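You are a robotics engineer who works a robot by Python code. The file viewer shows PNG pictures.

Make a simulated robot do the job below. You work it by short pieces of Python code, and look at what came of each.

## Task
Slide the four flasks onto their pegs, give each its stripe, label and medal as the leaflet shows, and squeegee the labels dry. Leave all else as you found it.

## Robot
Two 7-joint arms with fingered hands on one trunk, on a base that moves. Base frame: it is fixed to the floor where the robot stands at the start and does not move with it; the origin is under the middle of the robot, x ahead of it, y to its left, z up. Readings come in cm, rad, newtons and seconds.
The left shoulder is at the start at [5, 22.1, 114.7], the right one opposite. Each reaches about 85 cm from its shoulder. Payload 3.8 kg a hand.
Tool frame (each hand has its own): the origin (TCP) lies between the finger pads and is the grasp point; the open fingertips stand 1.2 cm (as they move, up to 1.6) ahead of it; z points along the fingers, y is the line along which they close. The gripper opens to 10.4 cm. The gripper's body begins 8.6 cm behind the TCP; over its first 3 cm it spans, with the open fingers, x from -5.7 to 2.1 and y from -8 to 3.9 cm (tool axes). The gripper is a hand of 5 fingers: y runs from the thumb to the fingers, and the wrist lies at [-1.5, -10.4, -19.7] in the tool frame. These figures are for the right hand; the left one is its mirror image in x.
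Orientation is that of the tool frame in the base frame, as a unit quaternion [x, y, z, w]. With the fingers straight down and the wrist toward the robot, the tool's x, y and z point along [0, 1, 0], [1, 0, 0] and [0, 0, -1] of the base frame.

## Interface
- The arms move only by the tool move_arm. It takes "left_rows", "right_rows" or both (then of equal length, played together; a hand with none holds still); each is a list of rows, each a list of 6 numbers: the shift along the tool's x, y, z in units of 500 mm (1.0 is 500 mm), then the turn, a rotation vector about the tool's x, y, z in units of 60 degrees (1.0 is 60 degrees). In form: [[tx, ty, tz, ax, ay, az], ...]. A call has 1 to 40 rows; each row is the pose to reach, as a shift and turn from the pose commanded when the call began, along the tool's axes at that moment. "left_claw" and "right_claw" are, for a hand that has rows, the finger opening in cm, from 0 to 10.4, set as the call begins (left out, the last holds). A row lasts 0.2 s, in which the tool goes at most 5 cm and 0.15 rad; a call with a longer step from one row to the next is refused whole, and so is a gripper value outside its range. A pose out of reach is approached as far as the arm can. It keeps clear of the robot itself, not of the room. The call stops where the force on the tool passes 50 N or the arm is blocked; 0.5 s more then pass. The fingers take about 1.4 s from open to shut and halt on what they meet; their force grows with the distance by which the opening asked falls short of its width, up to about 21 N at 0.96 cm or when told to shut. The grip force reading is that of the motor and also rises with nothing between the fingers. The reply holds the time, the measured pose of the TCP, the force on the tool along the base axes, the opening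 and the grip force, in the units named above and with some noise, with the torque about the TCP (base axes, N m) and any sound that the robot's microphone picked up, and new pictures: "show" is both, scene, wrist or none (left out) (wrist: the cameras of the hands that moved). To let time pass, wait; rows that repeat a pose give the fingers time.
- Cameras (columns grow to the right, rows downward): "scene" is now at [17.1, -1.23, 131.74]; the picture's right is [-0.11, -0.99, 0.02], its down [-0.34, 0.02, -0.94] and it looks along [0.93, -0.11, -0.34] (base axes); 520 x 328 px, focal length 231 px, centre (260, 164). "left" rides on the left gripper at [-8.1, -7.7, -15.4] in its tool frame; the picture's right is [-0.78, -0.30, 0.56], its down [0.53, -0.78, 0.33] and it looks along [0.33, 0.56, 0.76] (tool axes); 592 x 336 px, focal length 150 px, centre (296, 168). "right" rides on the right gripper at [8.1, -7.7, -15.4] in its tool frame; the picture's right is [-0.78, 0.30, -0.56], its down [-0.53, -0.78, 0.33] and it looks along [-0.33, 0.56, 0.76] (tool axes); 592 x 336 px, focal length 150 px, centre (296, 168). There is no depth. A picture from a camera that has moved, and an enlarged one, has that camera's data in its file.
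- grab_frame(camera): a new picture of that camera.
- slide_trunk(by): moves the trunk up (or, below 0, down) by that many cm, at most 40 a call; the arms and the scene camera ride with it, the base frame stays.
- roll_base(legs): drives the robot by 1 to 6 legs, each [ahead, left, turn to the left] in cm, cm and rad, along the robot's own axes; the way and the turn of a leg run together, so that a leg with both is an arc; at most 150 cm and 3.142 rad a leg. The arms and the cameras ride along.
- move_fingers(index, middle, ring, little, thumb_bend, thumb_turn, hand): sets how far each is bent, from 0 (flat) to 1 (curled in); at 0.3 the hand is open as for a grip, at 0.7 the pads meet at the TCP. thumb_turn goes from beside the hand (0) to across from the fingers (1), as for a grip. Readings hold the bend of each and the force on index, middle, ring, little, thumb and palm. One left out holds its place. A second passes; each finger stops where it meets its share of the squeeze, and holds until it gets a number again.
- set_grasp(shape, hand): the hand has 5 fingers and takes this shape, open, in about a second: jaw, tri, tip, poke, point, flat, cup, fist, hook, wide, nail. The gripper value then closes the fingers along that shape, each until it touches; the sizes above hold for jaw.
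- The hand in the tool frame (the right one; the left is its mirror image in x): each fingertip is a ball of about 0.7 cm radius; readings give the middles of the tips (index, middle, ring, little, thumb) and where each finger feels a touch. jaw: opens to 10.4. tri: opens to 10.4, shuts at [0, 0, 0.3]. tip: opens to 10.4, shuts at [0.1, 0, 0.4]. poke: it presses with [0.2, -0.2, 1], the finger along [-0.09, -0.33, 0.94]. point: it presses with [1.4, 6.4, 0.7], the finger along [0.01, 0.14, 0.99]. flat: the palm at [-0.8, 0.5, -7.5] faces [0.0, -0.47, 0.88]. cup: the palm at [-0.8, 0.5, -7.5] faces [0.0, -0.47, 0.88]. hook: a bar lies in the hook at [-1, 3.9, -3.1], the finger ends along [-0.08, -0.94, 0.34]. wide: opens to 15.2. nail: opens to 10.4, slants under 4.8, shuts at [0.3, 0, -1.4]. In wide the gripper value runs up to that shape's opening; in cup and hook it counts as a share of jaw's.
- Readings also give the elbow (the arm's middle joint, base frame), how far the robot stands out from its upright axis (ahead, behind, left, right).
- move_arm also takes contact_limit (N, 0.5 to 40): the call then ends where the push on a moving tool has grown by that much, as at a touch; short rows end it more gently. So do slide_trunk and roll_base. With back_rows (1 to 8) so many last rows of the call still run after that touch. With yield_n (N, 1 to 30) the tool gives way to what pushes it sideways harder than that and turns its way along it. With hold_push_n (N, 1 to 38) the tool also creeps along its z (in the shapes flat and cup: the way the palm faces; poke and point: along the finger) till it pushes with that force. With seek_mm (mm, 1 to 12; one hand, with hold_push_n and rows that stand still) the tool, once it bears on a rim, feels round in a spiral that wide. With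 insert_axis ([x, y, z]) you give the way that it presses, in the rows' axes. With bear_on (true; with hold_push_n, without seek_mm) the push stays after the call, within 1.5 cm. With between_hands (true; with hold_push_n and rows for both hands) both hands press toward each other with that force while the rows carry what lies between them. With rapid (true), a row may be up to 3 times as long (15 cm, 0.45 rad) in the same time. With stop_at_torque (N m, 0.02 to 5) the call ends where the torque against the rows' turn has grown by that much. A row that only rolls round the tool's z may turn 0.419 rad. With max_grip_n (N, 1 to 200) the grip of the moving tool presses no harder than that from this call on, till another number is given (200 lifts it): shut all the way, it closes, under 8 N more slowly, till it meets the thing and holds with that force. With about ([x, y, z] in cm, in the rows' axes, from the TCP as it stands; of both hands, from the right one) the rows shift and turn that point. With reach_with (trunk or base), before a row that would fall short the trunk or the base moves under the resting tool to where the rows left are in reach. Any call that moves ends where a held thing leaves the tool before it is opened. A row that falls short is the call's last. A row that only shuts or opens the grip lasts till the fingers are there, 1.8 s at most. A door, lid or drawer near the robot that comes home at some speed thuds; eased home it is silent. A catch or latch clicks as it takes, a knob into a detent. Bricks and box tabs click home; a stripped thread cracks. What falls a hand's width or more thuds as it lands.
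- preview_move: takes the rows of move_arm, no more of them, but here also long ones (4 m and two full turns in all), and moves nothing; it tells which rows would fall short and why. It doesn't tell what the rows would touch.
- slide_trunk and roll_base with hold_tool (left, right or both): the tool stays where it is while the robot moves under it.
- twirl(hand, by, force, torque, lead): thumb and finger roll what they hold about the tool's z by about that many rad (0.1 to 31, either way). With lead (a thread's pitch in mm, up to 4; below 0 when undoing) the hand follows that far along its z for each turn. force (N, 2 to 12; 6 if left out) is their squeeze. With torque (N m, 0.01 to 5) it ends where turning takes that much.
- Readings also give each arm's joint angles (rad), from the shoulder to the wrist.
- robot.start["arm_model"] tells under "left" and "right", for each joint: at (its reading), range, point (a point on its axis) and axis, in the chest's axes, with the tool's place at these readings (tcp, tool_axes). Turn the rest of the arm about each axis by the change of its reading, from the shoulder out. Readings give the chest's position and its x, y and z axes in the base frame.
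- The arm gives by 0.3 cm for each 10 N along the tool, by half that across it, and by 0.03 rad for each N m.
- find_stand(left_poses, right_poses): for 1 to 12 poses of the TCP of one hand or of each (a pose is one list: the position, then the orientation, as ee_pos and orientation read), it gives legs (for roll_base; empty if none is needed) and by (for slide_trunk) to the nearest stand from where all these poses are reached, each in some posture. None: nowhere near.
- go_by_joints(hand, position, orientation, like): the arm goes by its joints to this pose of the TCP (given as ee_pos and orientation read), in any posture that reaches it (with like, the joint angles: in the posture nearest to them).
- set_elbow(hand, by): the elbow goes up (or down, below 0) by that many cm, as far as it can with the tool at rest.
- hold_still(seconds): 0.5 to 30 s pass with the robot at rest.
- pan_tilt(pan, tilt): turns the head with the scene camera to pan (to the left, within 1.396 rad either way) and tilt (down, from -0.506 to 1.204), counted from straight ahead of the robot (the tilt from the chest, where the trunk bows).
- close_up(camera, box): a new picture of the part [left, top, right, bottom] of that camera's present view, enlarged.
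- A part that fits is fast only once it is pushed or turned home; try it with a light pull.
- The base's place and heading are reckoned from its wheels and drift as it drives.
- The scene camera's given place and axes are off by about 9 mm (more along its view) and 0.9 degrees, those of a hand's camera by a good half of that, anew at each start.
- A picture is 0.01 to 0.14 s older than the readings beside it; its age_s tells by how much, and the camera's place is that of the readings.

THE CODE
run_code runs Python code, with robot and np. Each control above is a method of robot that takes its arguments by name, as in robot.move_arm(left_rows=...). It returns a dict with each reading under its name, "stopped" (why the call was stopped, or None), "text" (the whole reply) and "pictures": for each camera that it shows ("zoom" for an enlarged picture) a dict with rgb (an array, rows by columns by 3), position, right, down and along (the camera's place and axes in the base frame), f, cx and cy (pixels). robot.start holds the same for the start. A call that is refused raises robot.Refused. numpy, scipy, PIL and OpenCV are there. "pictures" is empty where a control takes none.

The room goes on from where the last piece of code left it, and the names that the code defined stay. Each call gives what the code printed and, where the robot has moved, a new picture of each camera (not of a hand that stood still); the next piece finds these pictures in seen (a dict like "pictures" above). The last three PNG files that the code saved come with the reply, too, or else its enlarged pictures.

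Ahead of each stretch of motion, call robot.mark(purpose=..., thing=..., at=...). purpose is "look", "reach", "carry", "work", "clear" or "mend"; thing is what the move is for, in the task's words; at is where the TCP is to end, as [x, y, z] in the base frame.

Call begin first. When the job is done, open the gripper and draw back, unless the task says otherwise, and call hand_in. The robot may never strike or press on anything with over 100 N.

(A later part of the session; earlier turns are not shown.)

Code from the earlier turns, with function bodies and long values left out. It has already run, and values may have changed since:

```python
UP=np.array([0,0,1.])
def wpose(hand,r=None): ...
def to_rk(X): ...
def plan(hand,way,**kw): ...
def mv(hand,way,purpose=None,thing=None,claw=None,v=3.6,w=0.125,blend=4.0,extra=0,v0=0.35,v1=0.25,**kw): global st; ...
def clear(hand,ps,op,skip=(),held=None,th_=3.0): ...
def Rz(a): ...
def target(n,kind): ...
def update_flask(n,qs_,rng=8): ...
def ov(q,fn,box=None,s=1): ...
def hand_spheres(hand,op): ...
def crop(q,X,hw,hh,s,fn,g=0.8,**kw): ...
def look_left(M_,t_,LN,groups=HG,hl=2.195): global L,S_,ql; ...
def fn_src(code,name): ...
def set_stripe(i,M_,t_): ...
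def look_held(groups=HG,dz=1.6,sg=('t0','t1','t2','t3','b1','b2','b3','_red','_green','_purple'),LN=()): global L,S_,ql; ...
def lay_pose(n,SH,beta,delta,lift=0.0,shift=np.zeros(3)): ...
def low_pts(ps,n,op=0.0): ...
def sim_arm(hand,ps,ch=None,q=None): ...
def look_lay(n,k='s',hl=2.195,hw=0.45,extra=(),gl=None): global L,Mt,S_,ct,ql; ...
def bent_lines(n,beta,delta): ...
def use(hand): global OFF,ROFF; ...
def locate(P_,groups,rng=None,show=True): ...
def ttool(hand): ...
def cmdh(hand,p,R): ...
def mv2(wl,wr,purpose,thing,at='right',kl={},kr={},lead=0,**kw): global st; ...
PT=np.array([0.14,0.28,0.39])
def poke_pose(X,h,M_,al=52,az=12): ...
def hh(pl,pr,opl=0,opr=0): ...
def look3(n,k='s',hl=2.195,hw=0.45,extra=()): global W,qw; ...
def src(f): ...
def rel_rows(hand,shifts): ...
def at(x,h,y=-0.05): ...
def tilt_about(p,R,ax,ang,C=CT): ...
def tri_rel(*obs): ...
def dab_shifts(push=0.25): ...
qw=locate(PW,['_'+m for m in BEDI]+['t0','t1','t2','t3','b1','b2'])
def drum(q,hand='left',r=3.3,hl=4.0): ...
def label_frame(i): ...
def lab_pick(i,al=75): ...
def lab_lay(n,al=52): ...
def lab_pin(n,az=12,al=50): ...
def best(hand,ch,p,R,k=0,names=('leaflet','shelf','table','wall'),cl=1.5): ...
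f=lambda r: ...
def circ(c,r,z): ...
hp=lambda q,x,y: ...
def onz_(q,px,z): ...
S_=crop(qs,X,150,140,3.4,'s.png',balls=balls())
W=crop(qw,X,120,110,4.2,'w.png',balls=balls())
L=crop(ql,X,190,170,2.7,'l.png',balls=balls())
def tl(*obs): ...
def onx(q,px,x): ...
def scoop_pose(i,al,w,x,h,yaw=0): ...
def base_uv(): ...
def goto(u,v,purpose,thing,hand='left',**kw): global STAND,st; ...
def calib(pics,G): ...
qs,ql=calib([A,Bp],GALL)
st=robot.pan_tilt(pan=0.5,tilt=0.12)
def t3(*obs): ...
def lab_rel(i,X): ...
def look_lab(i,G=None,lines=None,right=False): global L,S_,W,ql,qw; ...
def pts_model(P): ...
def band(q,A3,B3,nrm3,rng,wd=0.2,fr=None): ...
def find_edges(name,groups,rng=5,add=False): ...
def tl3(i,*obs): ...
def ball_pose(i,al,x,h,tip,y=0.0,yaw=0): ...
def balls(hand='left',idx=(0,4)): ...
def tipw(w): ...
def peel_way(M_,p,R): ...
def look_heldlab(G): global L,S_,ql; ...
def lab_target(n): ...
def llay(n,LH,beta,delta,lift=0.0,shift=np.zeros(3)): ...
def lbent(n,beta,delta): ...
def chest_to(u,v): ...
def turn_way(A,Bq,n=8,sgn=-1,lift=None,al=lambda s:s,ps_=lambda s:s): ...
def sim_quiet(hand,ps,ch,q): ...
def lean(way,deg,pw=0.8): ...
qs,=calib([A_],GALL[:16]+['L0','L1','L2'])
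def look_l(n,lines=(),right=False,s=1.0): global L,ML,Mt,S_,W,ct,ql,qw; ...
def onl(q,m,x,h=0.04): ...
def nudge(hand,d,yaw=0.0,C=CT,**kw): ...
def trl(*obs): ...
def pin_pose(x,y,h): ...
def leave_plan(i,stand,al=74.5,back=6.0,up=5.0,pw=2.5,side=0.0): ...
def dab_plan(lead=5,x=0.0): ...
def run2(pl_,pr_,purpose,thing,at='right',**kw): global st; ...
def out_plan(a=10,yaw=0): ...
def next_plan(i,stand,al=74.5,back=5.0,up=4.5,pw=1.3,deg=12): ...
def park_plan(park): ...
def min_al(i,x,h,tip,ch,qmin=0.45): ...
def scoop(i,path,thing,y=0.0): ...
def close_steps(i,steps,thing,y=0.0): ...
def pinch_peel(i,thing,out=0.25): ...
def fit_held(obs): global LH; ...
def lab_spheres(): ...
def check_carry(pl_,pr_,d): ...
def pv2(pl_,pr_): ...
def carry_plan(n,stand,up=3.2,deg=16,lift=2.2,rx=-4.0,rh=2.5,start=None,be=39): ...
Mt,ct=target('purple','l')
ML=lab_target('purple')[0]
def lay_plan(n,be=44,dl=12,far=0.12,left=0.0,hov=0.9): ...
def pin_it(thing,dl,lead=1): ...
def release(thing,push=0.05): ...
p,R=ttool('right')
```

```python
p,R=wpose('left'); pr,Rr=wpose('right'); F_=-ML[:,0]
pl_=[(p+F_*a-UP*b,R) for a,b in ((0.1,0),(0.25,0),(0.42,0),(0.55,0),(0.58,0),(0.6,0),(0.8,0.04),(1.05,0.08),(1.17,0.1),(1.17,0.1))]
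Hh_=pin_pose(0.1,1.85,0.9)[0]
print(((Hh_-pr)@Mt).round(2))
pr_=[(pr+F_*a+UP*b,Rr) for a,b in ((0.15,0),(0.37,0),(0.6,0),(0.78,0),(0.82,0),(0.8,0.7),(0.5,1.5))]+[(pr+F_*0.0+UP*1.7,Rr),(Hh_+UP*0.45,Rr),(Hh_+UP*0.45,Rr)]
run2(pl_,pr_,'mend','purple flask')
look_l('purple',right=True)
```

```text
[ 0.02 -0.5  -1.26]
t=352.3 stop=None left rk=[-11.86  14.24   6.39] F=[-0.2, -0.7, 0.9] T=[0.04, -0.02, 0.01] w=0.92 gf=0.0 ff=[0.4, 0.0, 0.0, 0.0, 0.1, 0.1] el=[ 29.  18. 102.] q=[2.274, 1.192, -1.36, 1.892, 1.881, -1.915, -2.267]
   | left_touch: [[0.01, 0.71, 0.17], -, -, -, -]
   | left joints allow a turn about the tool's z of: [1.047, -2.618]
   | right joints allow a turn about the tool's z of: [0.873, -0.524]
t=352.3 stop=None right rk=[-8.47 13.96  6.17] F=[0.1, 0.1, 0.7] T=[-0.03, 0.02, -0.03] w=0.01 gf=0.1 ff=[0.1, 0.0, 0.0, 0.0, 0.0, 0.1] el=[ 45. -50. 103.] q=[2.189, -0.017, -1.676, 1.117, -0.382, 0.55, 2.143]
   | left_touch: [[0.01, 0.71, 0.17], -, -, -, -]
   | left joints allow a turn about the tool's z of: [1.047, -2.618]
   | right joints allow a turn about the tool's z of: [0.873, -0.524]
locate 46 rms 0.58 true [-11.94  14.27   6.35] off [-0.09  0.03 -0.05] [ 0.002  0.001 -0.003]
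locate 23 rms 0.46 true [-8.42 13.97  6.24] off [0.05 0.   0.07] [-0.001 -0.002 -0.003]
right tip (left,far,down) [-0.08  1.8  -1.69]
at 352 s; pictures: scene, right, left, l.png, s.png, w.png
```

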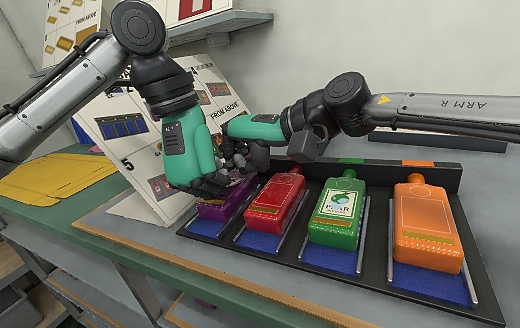

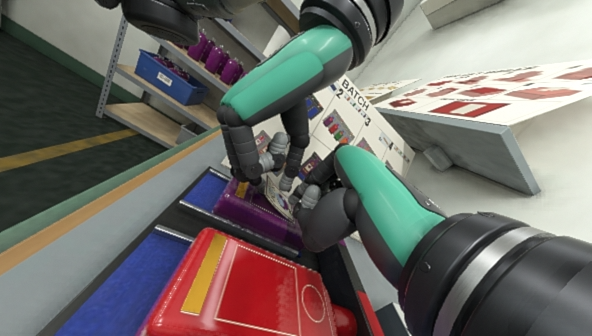

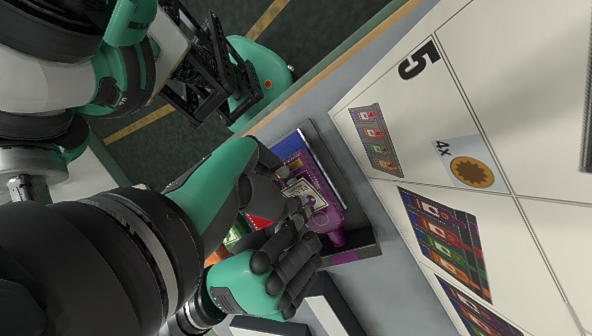

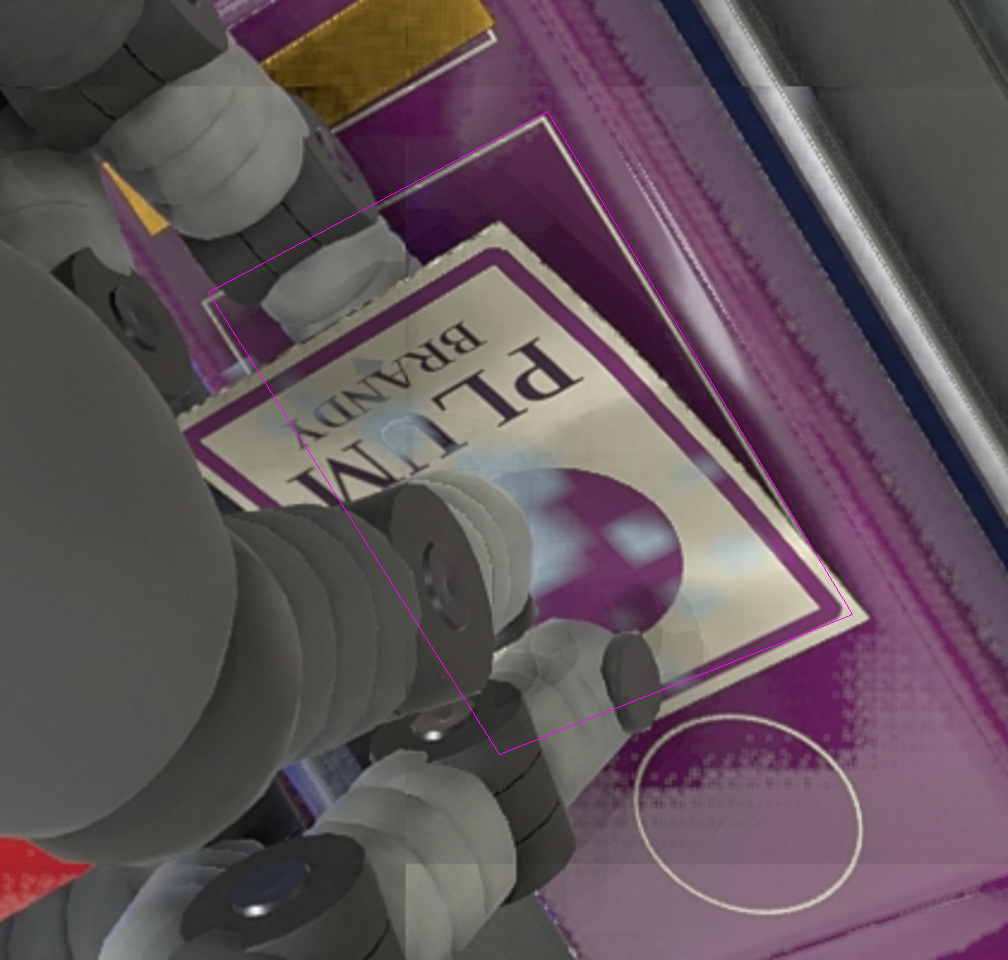

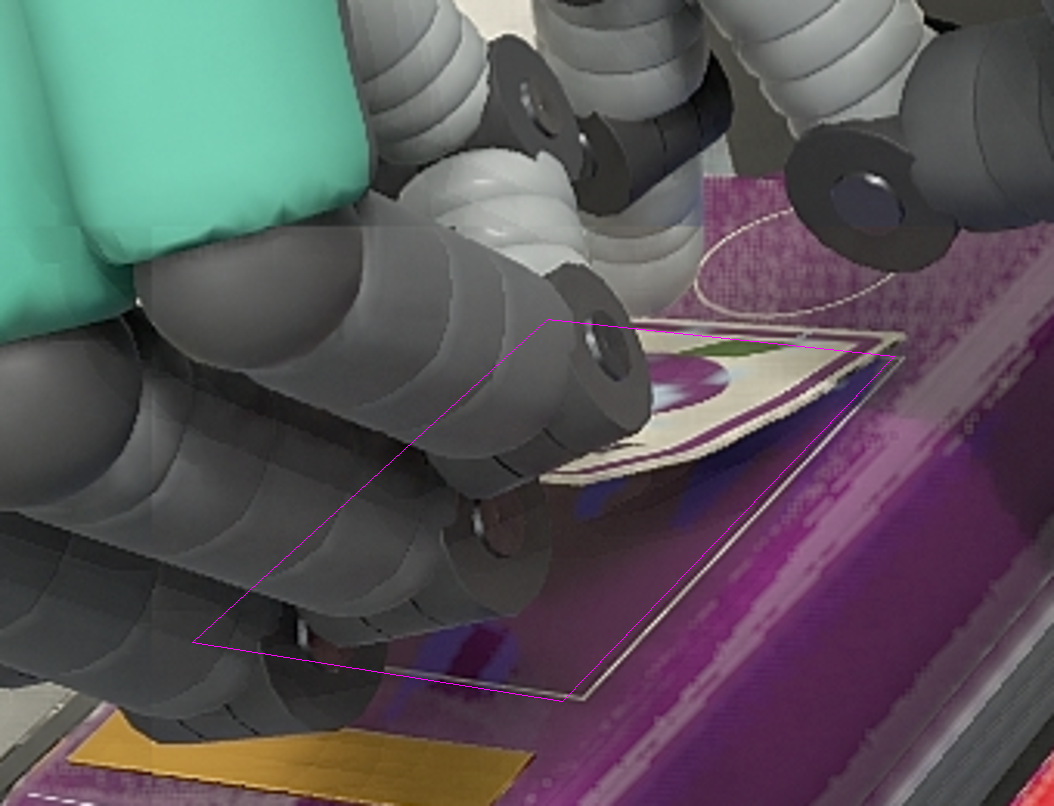

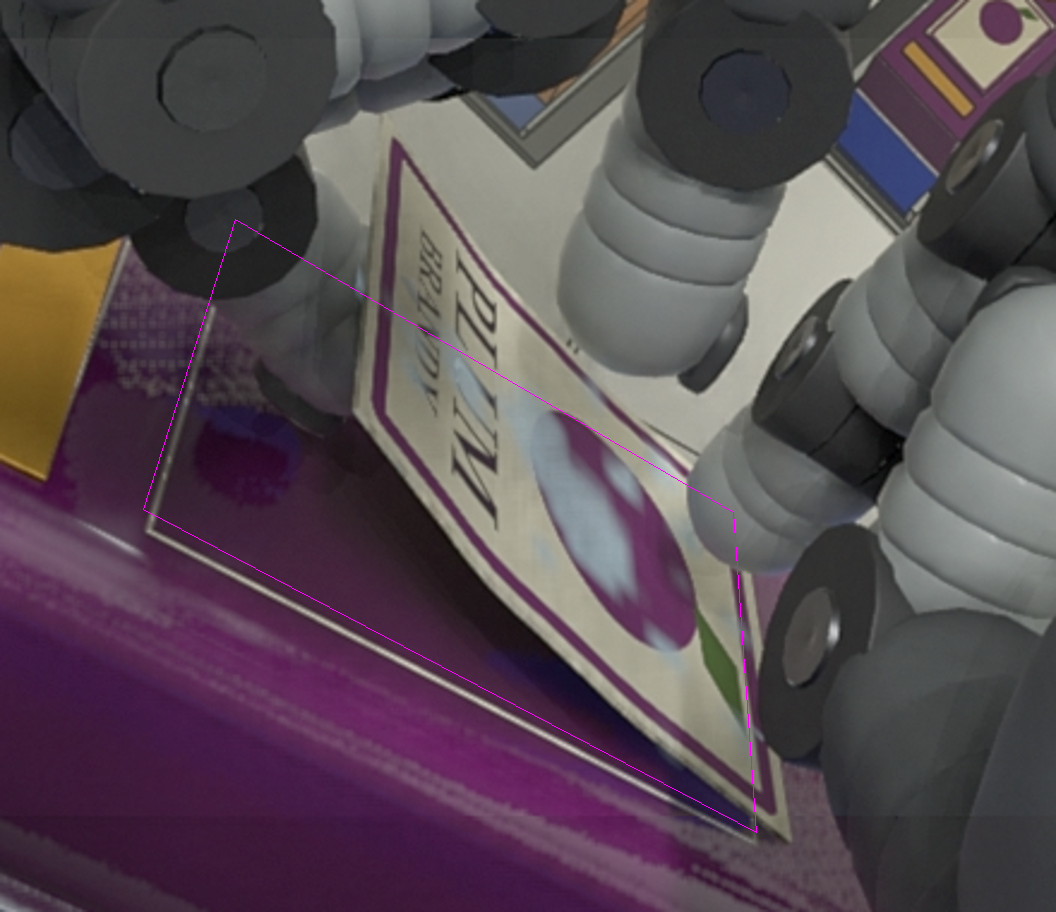

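```python
def refl(n,rng=8):
    global Mt,ct,ML
    update_flask(n,[ql,qs,qw],rng); Mt,ct=target(n,'l'); ML=lab_target(n)[0]
refl('purple'); look_l('purple',right=True); refl('purple',4)
print(to_rk(ct).round(2))
```

```text
purple 58 rms 0.62 [-9.97  14.246 -0.004] -> [-9.965 14.15   0.012]
locate 49 rms 0.44 true [-11.95  14.22   6.35] off [-0.09 -0.01 -0.04] [ 0.002  0.001 -0.002]
locate 30 rms 0.4 true [-8.42 13.96  6.26] off [ 0.05 -0.01  0.09] [ 0.001 -0.    -0.004]
right tip (left,far,down) [-0.01  1.8  -1.71]
purple 59 rms 0.46 [-9.965 14.15   0.012] -> [-9.96  14.136  0.009]
[-10.43  14.13   4.35]
at 352 s; pictures: l.png, s.png, w.png
```

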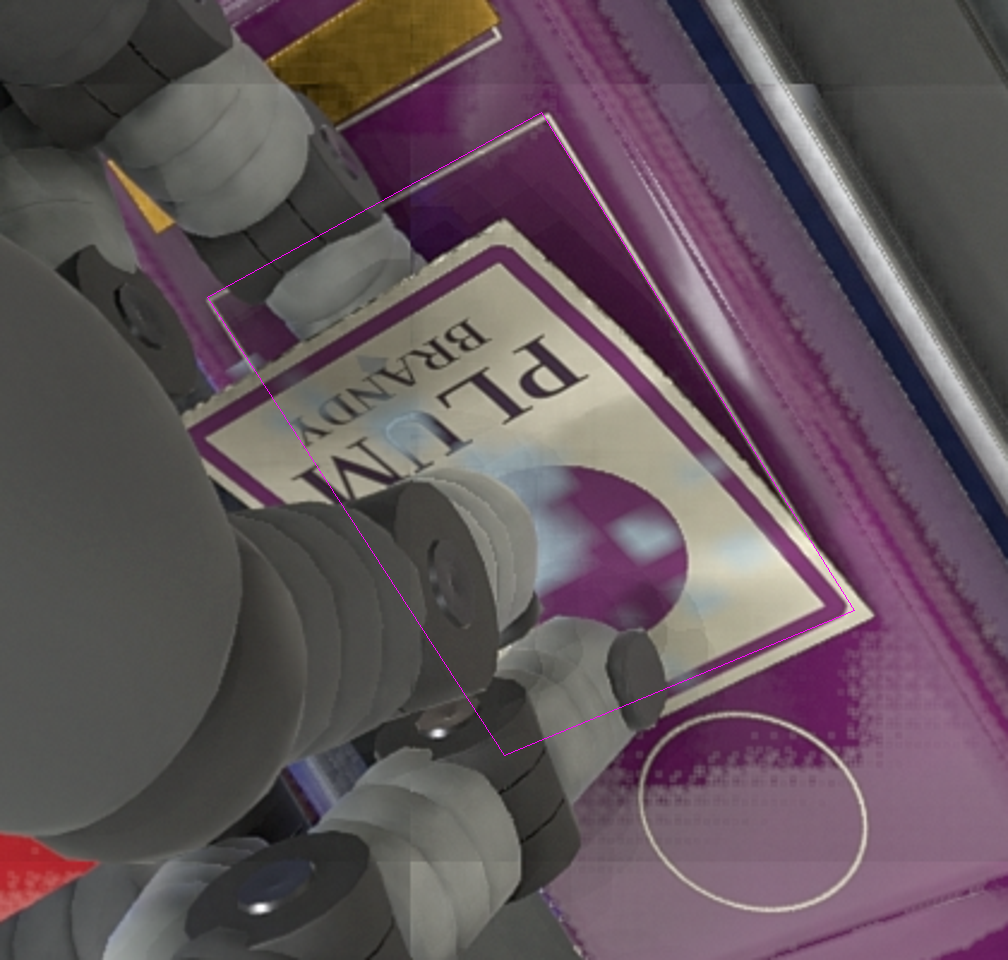

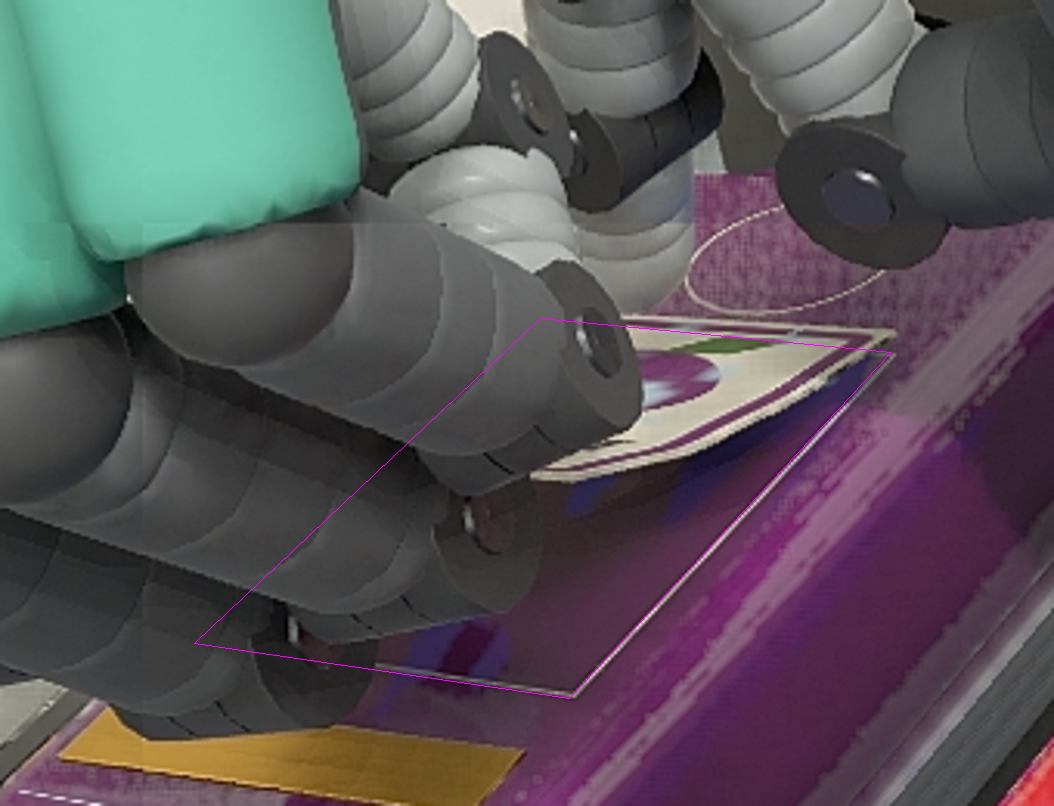

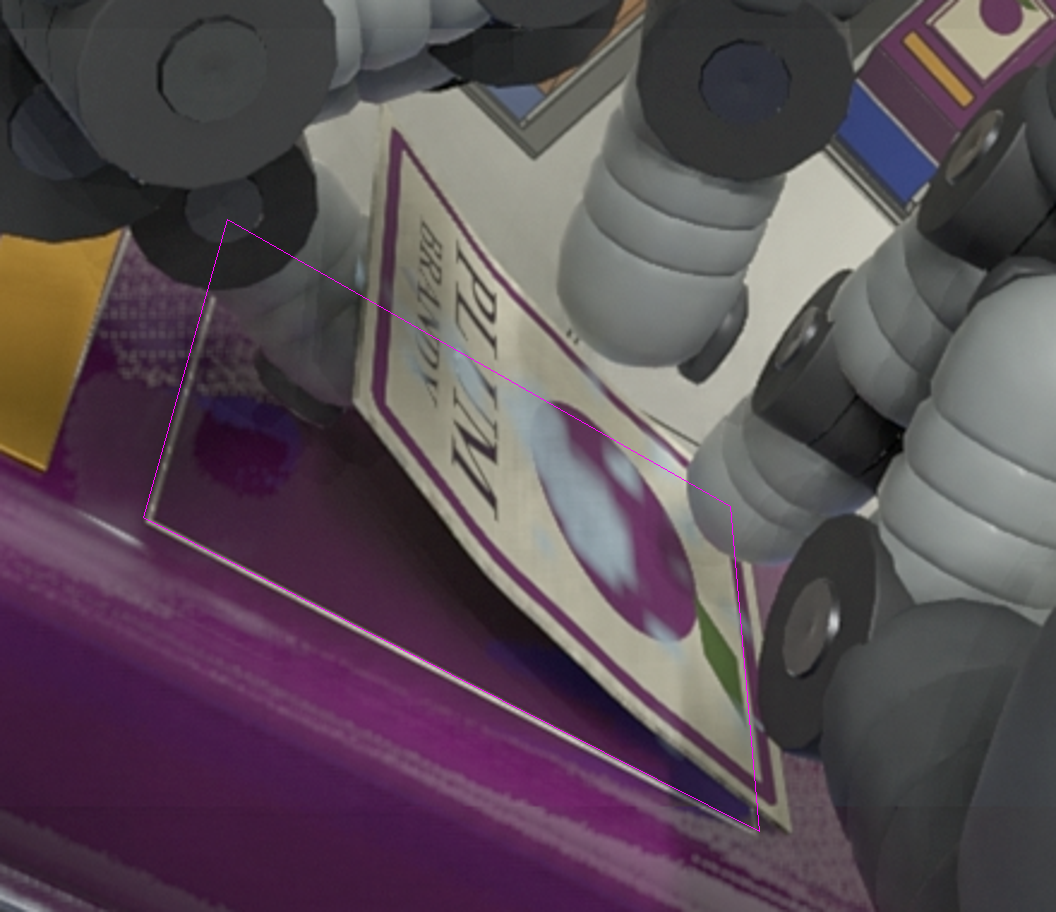

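```python
print('BR',onl(ql,L,(873,616)),'FR',onl(qw,W,(791,833)),onl(qs,S_,(896,329)),trl((qw,W,(791,833)),(qs,S_,(896,329))))
print('far edge pt',onl(ql,L,(668,718)),'outl FR',onl(qw,W,(757,828),0),onl(qs,S_,(894,353),0))
print('BL',trl((ql,L,(503,220)),(qw,W,(385,104))),'FL',trl((qw,W,(355,400)),(qs,S_,(573,482))),'hinge1 F',trl((qw,W,(485,573)),(qs,S_,(683,457))),'hinge2 F',trl((qw,W,(632,705)),(qs,S_,(795,397))))
print('index',((balls()[0][0]-ct)@ML).round(2),'thumb',((balls()[1][0]-ct)@ML).round(2))
p,R=ttool('right'); print('right PT',((p+R@PT-ct)@ML).round(2),hh(ttool('left'),ttool('right'),0.9))
```

```text
BR [-2.98  2.26 -0.04] FR [-3.21 -1.95 -0.04] [-3.24 -1.92 -0.04] [-3.2  -1.95 -0.05]
far edge pt [-3.16 -0.2  -0.04] outl FR [-2.87 -2.04  0.  ] [-2.88 -2.09  0.  ]
BL [ 2.48  1.95 -1.87] FL [ 2.26 -2.24 -1.85] hinge1 F [ 0.51 -2.03 -0.95] hinge2 F [-1.16 -2.13 -0.57]
index [ 1.99  0.01 -1.11] thumb [ 0.39  0.27 -2.56]
right PT [-1.88  0.26 -1.75] (0.84, [-0.1, -2.3, -1.8], [0.5, 2.4, -3.5])
at 352 s; pictures: none, as the robot has not moved
```

```python
p,R=wpose('left'); Q=Rz(np.radians(-3.0))
mv('left',[(ct+Q@(p-ct),Q@R)],'mend','plum label',w=0.03,v0=0.9,v1=0.9)
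look_l('purple',right=True)
```

```text
t=353.2 stop=None left rk=[-11.81  14.39   6.33] F=[-0.8, -0.3, -0.2] T=[0.0, -0.01, -0.01] w=0.92 gf=0.0 ff=[0.4, 0.1, 0.0, 0.0, 0.1, 0.0] el=[ 30.  17. 101.] q=[2.267, 1.201, -1.353, 1.89, 1.883, -1.92, -2.325]
   | left_touch: [[0.06, 0.7, 0.11], -, -, -, -]
   | left joints allow a turn about the tool's z of: [0.873, -2.443]
   rows 2 err [ 0.05  0.08 -0.06] [-0.001 -0.     0.001]
locate 58 rms 0.39 true [-11.92  14.36   6.33] off [-0.11 -0.03 -0.  ] [ 0.003  0.003 -0.   ]
locate 32 rms 0.32 true [-8.42 13.96  6.24] off [ 0.06 -0.    0.07] [ 0.    -0.    -0.003]
right tip (left,far,down) [ 0.01  1.79 -1.69]
at 353 s; pictures: scene, l.png, s.png, w.png
```

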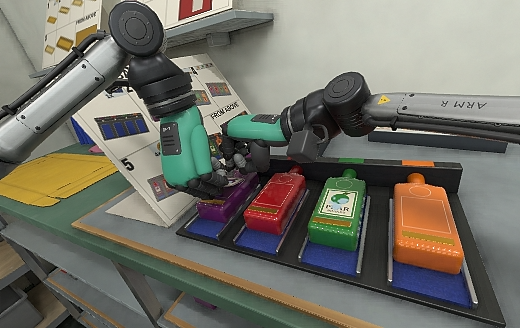

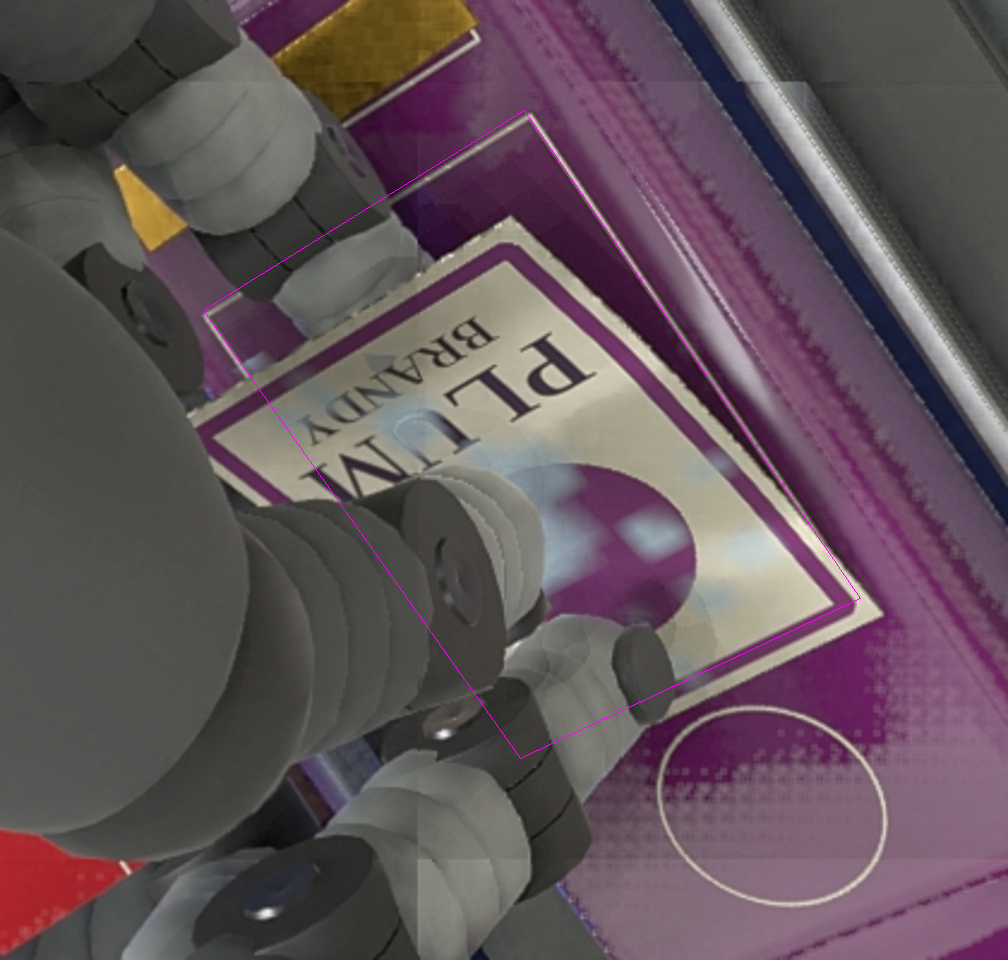

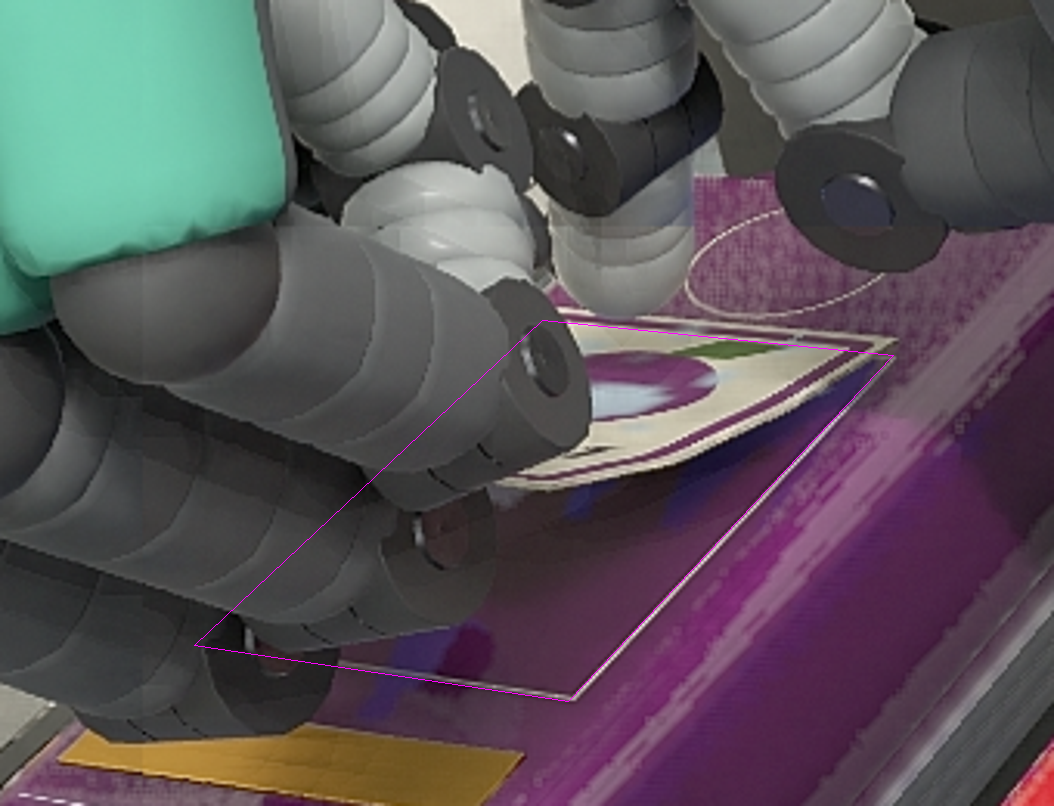

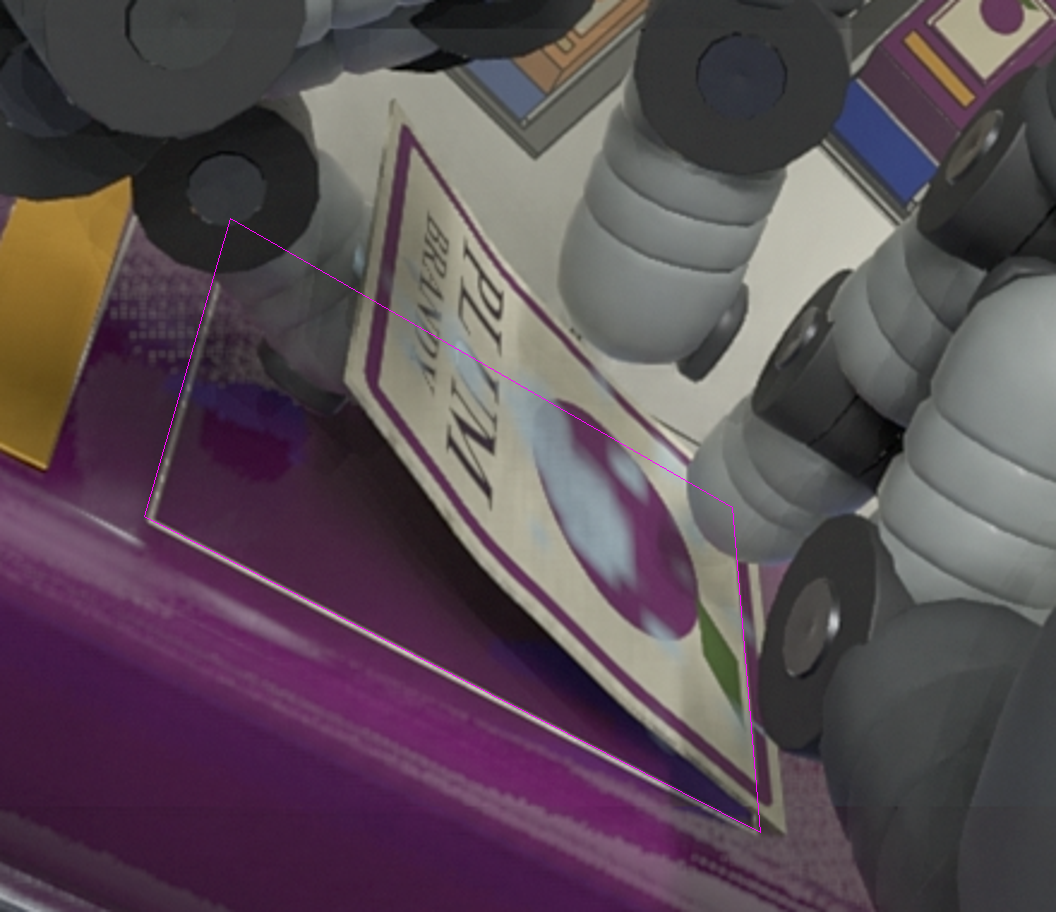

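```python
def pin_it(thing,dl,lead=1,h=-1.25,y=1.82,hold=7,purpose='work'):
    p,R=wpose('left'); pl_=[(p+ML[:,0]*dl[0]+ML[:,1]*dl[1]+UP*(dl[2] if len(dl)>2 else 0),R)]
    pr_,_=plan('right',[pin_pose(0.1,y,h)],v=0.5,v0=0.8,v1=0.5); pr_=[wpose('right')]*lead+pr_+[pr_[-1]]*hold
    run2(pl_,pr_,purpose,thing)
pin_it('plum label',(0,-0.07),lead=0)
look_l('purple',right=True)
```

```text
t=356.7 stop=None left rk=[-11.92  14.24   6.38] F=[-0.5, 0.2, 0.0] T=[0.02, 0.0, 0.0] w=1.1 gf=0.1 ff=[0.0, 0.0, 0.0, 0.0, 0.0, 0.0] el=[ 30.  18. 102.] q=[2.265, 1.197, -1.354, 1.887, 1.881, -1.918, -2.325]
   | left_mean force: [0.02, 0.09, -0.06]
   | right_mean force: [0.55, -1.32, 14.33]
   | right_touch: [[0.25, 0.05, 0.79], -, -, -, -]
   | left joints allow a turn about the tool's z of: [0.873, -2.443]
   | right joints allow a turn about the tool's z of: [0.873, -0.524]
t=356.7 stop=None right rk=[-8.66 13.54  4.82] F=[0.0, 0.5, 14.9] T=[0.07, 0.05, 0.02] w=0.01 gf=0.1 ff=[14.6, 0.0, 0.0, 0.0, 0.0, 0.0] el=[ 45. -50. 102.] q=[2.145, -0.007, -1.665, 1.126, -0.382, 0.553, 2.1]
   | left_mean force: [0.02, 0.09, -0.06]
   | right_mean force: [0.55, -1.32, 14.33]
   | right_touch: [[0.25, 0.05, 0.79], -, -, -, -]
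   | left joints allow a turn about the tool's z of: [0.873, -2.443]
   | right joints allow a turn about the tool's z of: [0.873, -0.524]
locate 54 rms 0.42 true [-11.94  14.27   6.39] off [-0.02  0.03  0.01] [ 0.002  0.001 -0.002]
locate 45 rms 0.43 true [-8.54 13.62  4.92] off [0.12 0.07 0.11] [ 0.001  0.002 -0.   ]
right tip (left,far,down) [-0.1   1.71 -0.3 ]
at 357 s; pictures: scene, right, l.png, s.png, w.png
```

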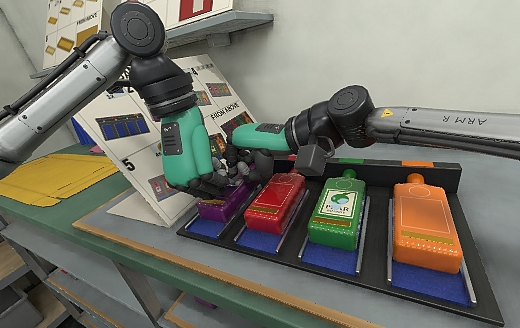

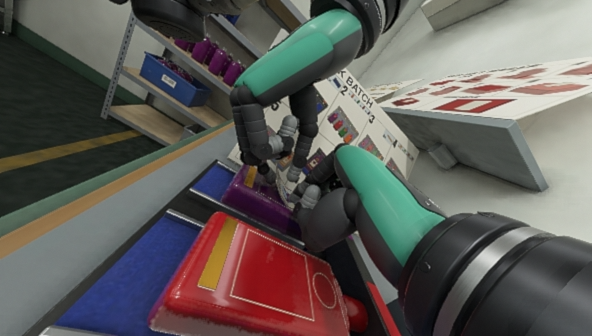

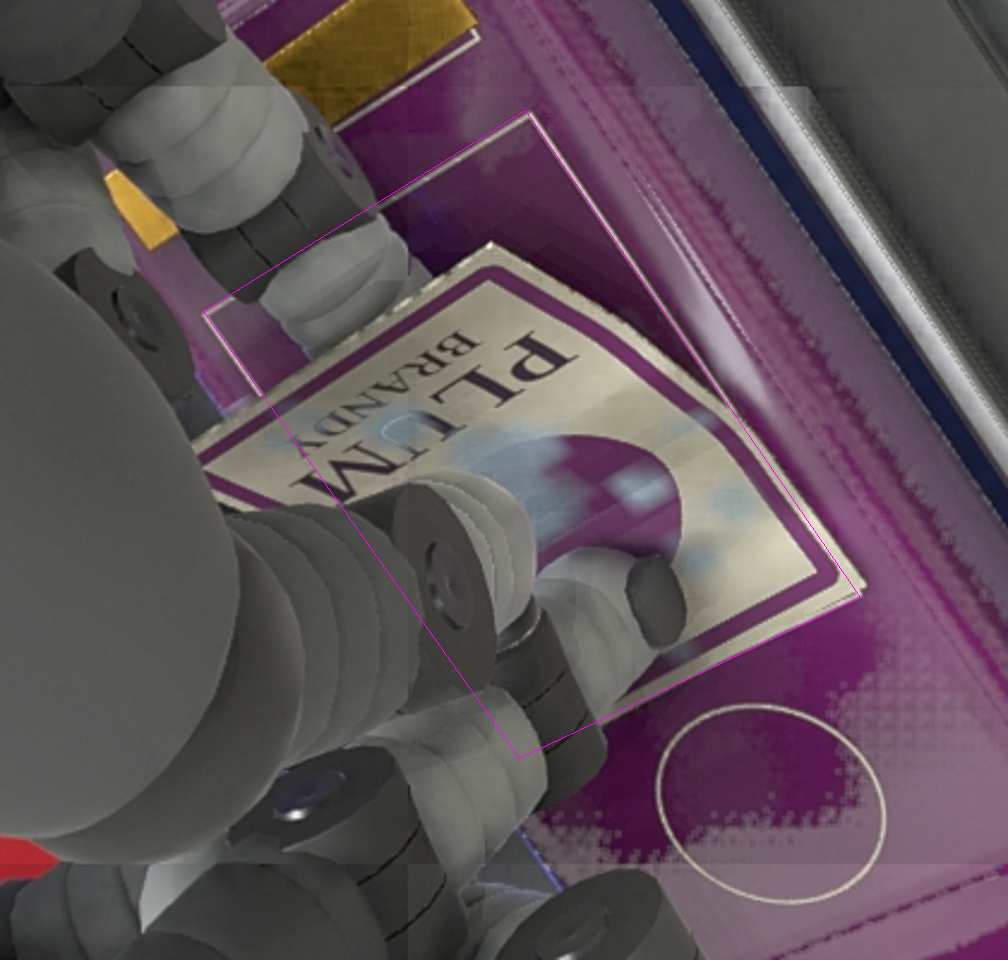

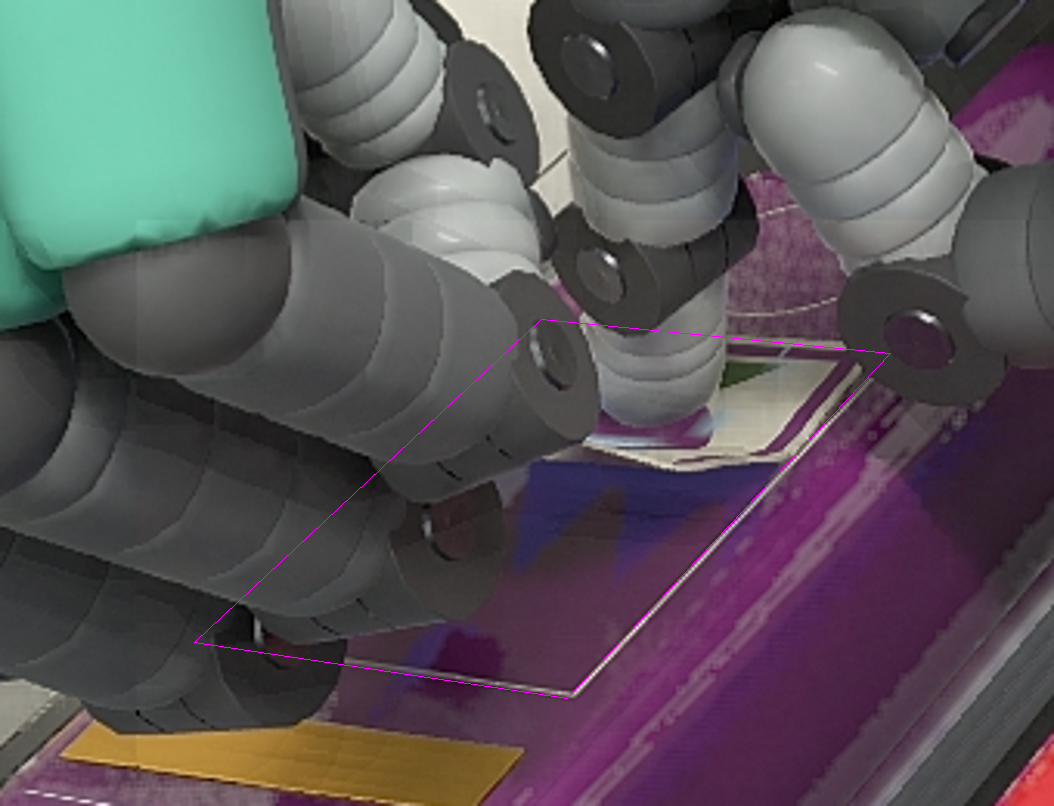

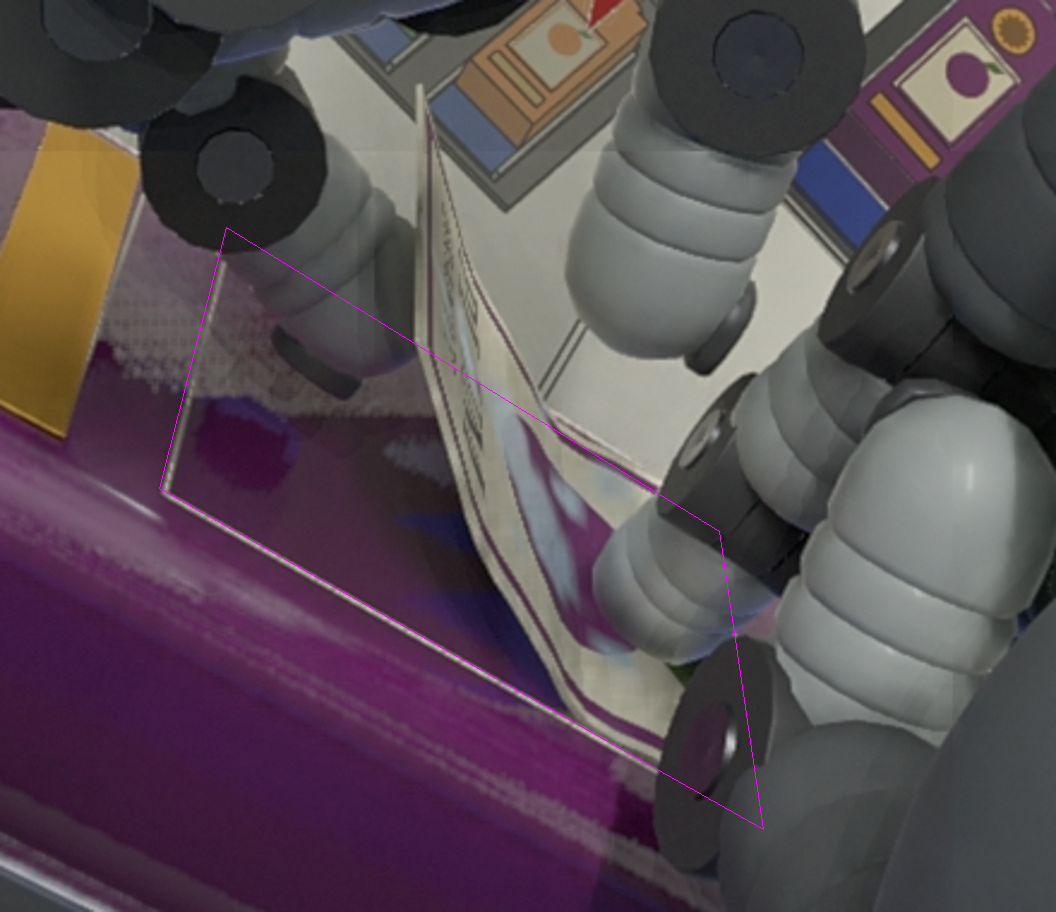

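```python
def dab_plan(lead=5,x=0.0,dh=0.4):
    pr,Rr=wpose('right'); pt,Rt=ttool('right'); x0=((pt+Rt@np.array(st['right_fingertips'][0])-ct)@Mt)
    at=lambda y,h:pr+Mt[:,0]*(x-x0[0])+Mt[:,1]*(y-x0[1])+UP*(h+dh)
    P=[pr]*lead+[pr+UP*(0.8+dh),at(0.9,1.55),at(0.15,1.3),at(0.05,0.4),at(0.05,0),at(0.05,0),at(0.05,0),at(0.05,0.9),at(-0.9,1.4),at(-1.9,1.2),at(-2.0,0.4),at(-2.0,0),at(-1.93,0),at(-1.82,0),at(-1.75,0),at(-1.75,0.9),at(-1.75,2.0)]
    return [(a,Rr) for a in P]
pl_,rl=plan('left',out_plan(10,10),v=1.6,v0=0.3); pr_=dab_plan(4); n=max(len(pl_),len(pr_))
print(len(pl_),len(pr_),[hh(pl_[min(i,len(pl_)-1)],pr_[min(i,len(pr_)-1)],0.9)[0] for i in range(n)]); sim_arm('left',pl_); clear('left',pl_,0.9)
run2(pl_,pr_,'work','plum label')
look_l('purple',right=True)
```

```text
7 21 [0.96, 1.86, 2.5, 3.33, 4.03, 3.76, 3.4, 3.44, 3.45, 3.45, 3.45, 3.35, 2.45, 1.63, 1.73, 1.89, 1.94, 2.02, 2.07, 1.79, 1.75]
end q [ 2.36  1.33 -1.28  2.1   1.88 -1.92 -2.09] min margins [0.6  1.24 1.22 0.42 0.96 0.08 0.69] err 0.0
arm clearance {}
clearance {'beds': (2.9, 0, [-0.1, 1.1, 0.4]), 'purple': (0.3, 0, [-0.1, 1.1, 0.4])}
t=362.1 stop=None left rk=[-16.33  15.06  10.42] F=[-0.9, -0.8, -0.8] T=[-0.01, 0.0, -0.03] w=1.1 gf=0.0 ff=[0.0, 0.1, 0.0, 0.0, 0.0, 0.0] el=[ 26.  19. 101.] q=[2.346, 1.321, -1.251, 2.098, 1.883, -1.923, -2.08]
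   | left joints allow a turn about the tool's z of: [0.698, -1.92]
   | right joints allow a turn about the tool's z of: [0.873, -0.873]
t=362.1 stop=None right rk=[-12.03  13.77   6.49] F=[0.0, -0.2, -0.7] T=[0.01, 0.01, 0.0] w=0.01 gf=0.0 ff=[0.0, 0.0, 0.0, 0.0, 0.1, 0.1] el=[ 45. -51. 105.] q=[2.236, 0.038, -1.698, 1.286, -0.377, 0.464, 2.19]
   | left joints allow a turn about the tool's z of: [0.698, -1.92]
   | right joints allow a turn about the tool's z of: [0.873, -0.873]
locate 52 rms 0.71 true [-16.32  14.87  10.39] off [ 0.01 -0.19 -0.03] [ 0.005  0.002 -0.001]
locate 27 rms 0.5 true [-11.94  13.94   6.31] off [ 0.09  0.17 -0.19] [-0.003 -0.005 -0.002]
right tip (left,far,down) [ 0.09 -1.81 -1.76]
at 362 s; pictures: scene, right, left, l.png, s.png, w.png
```

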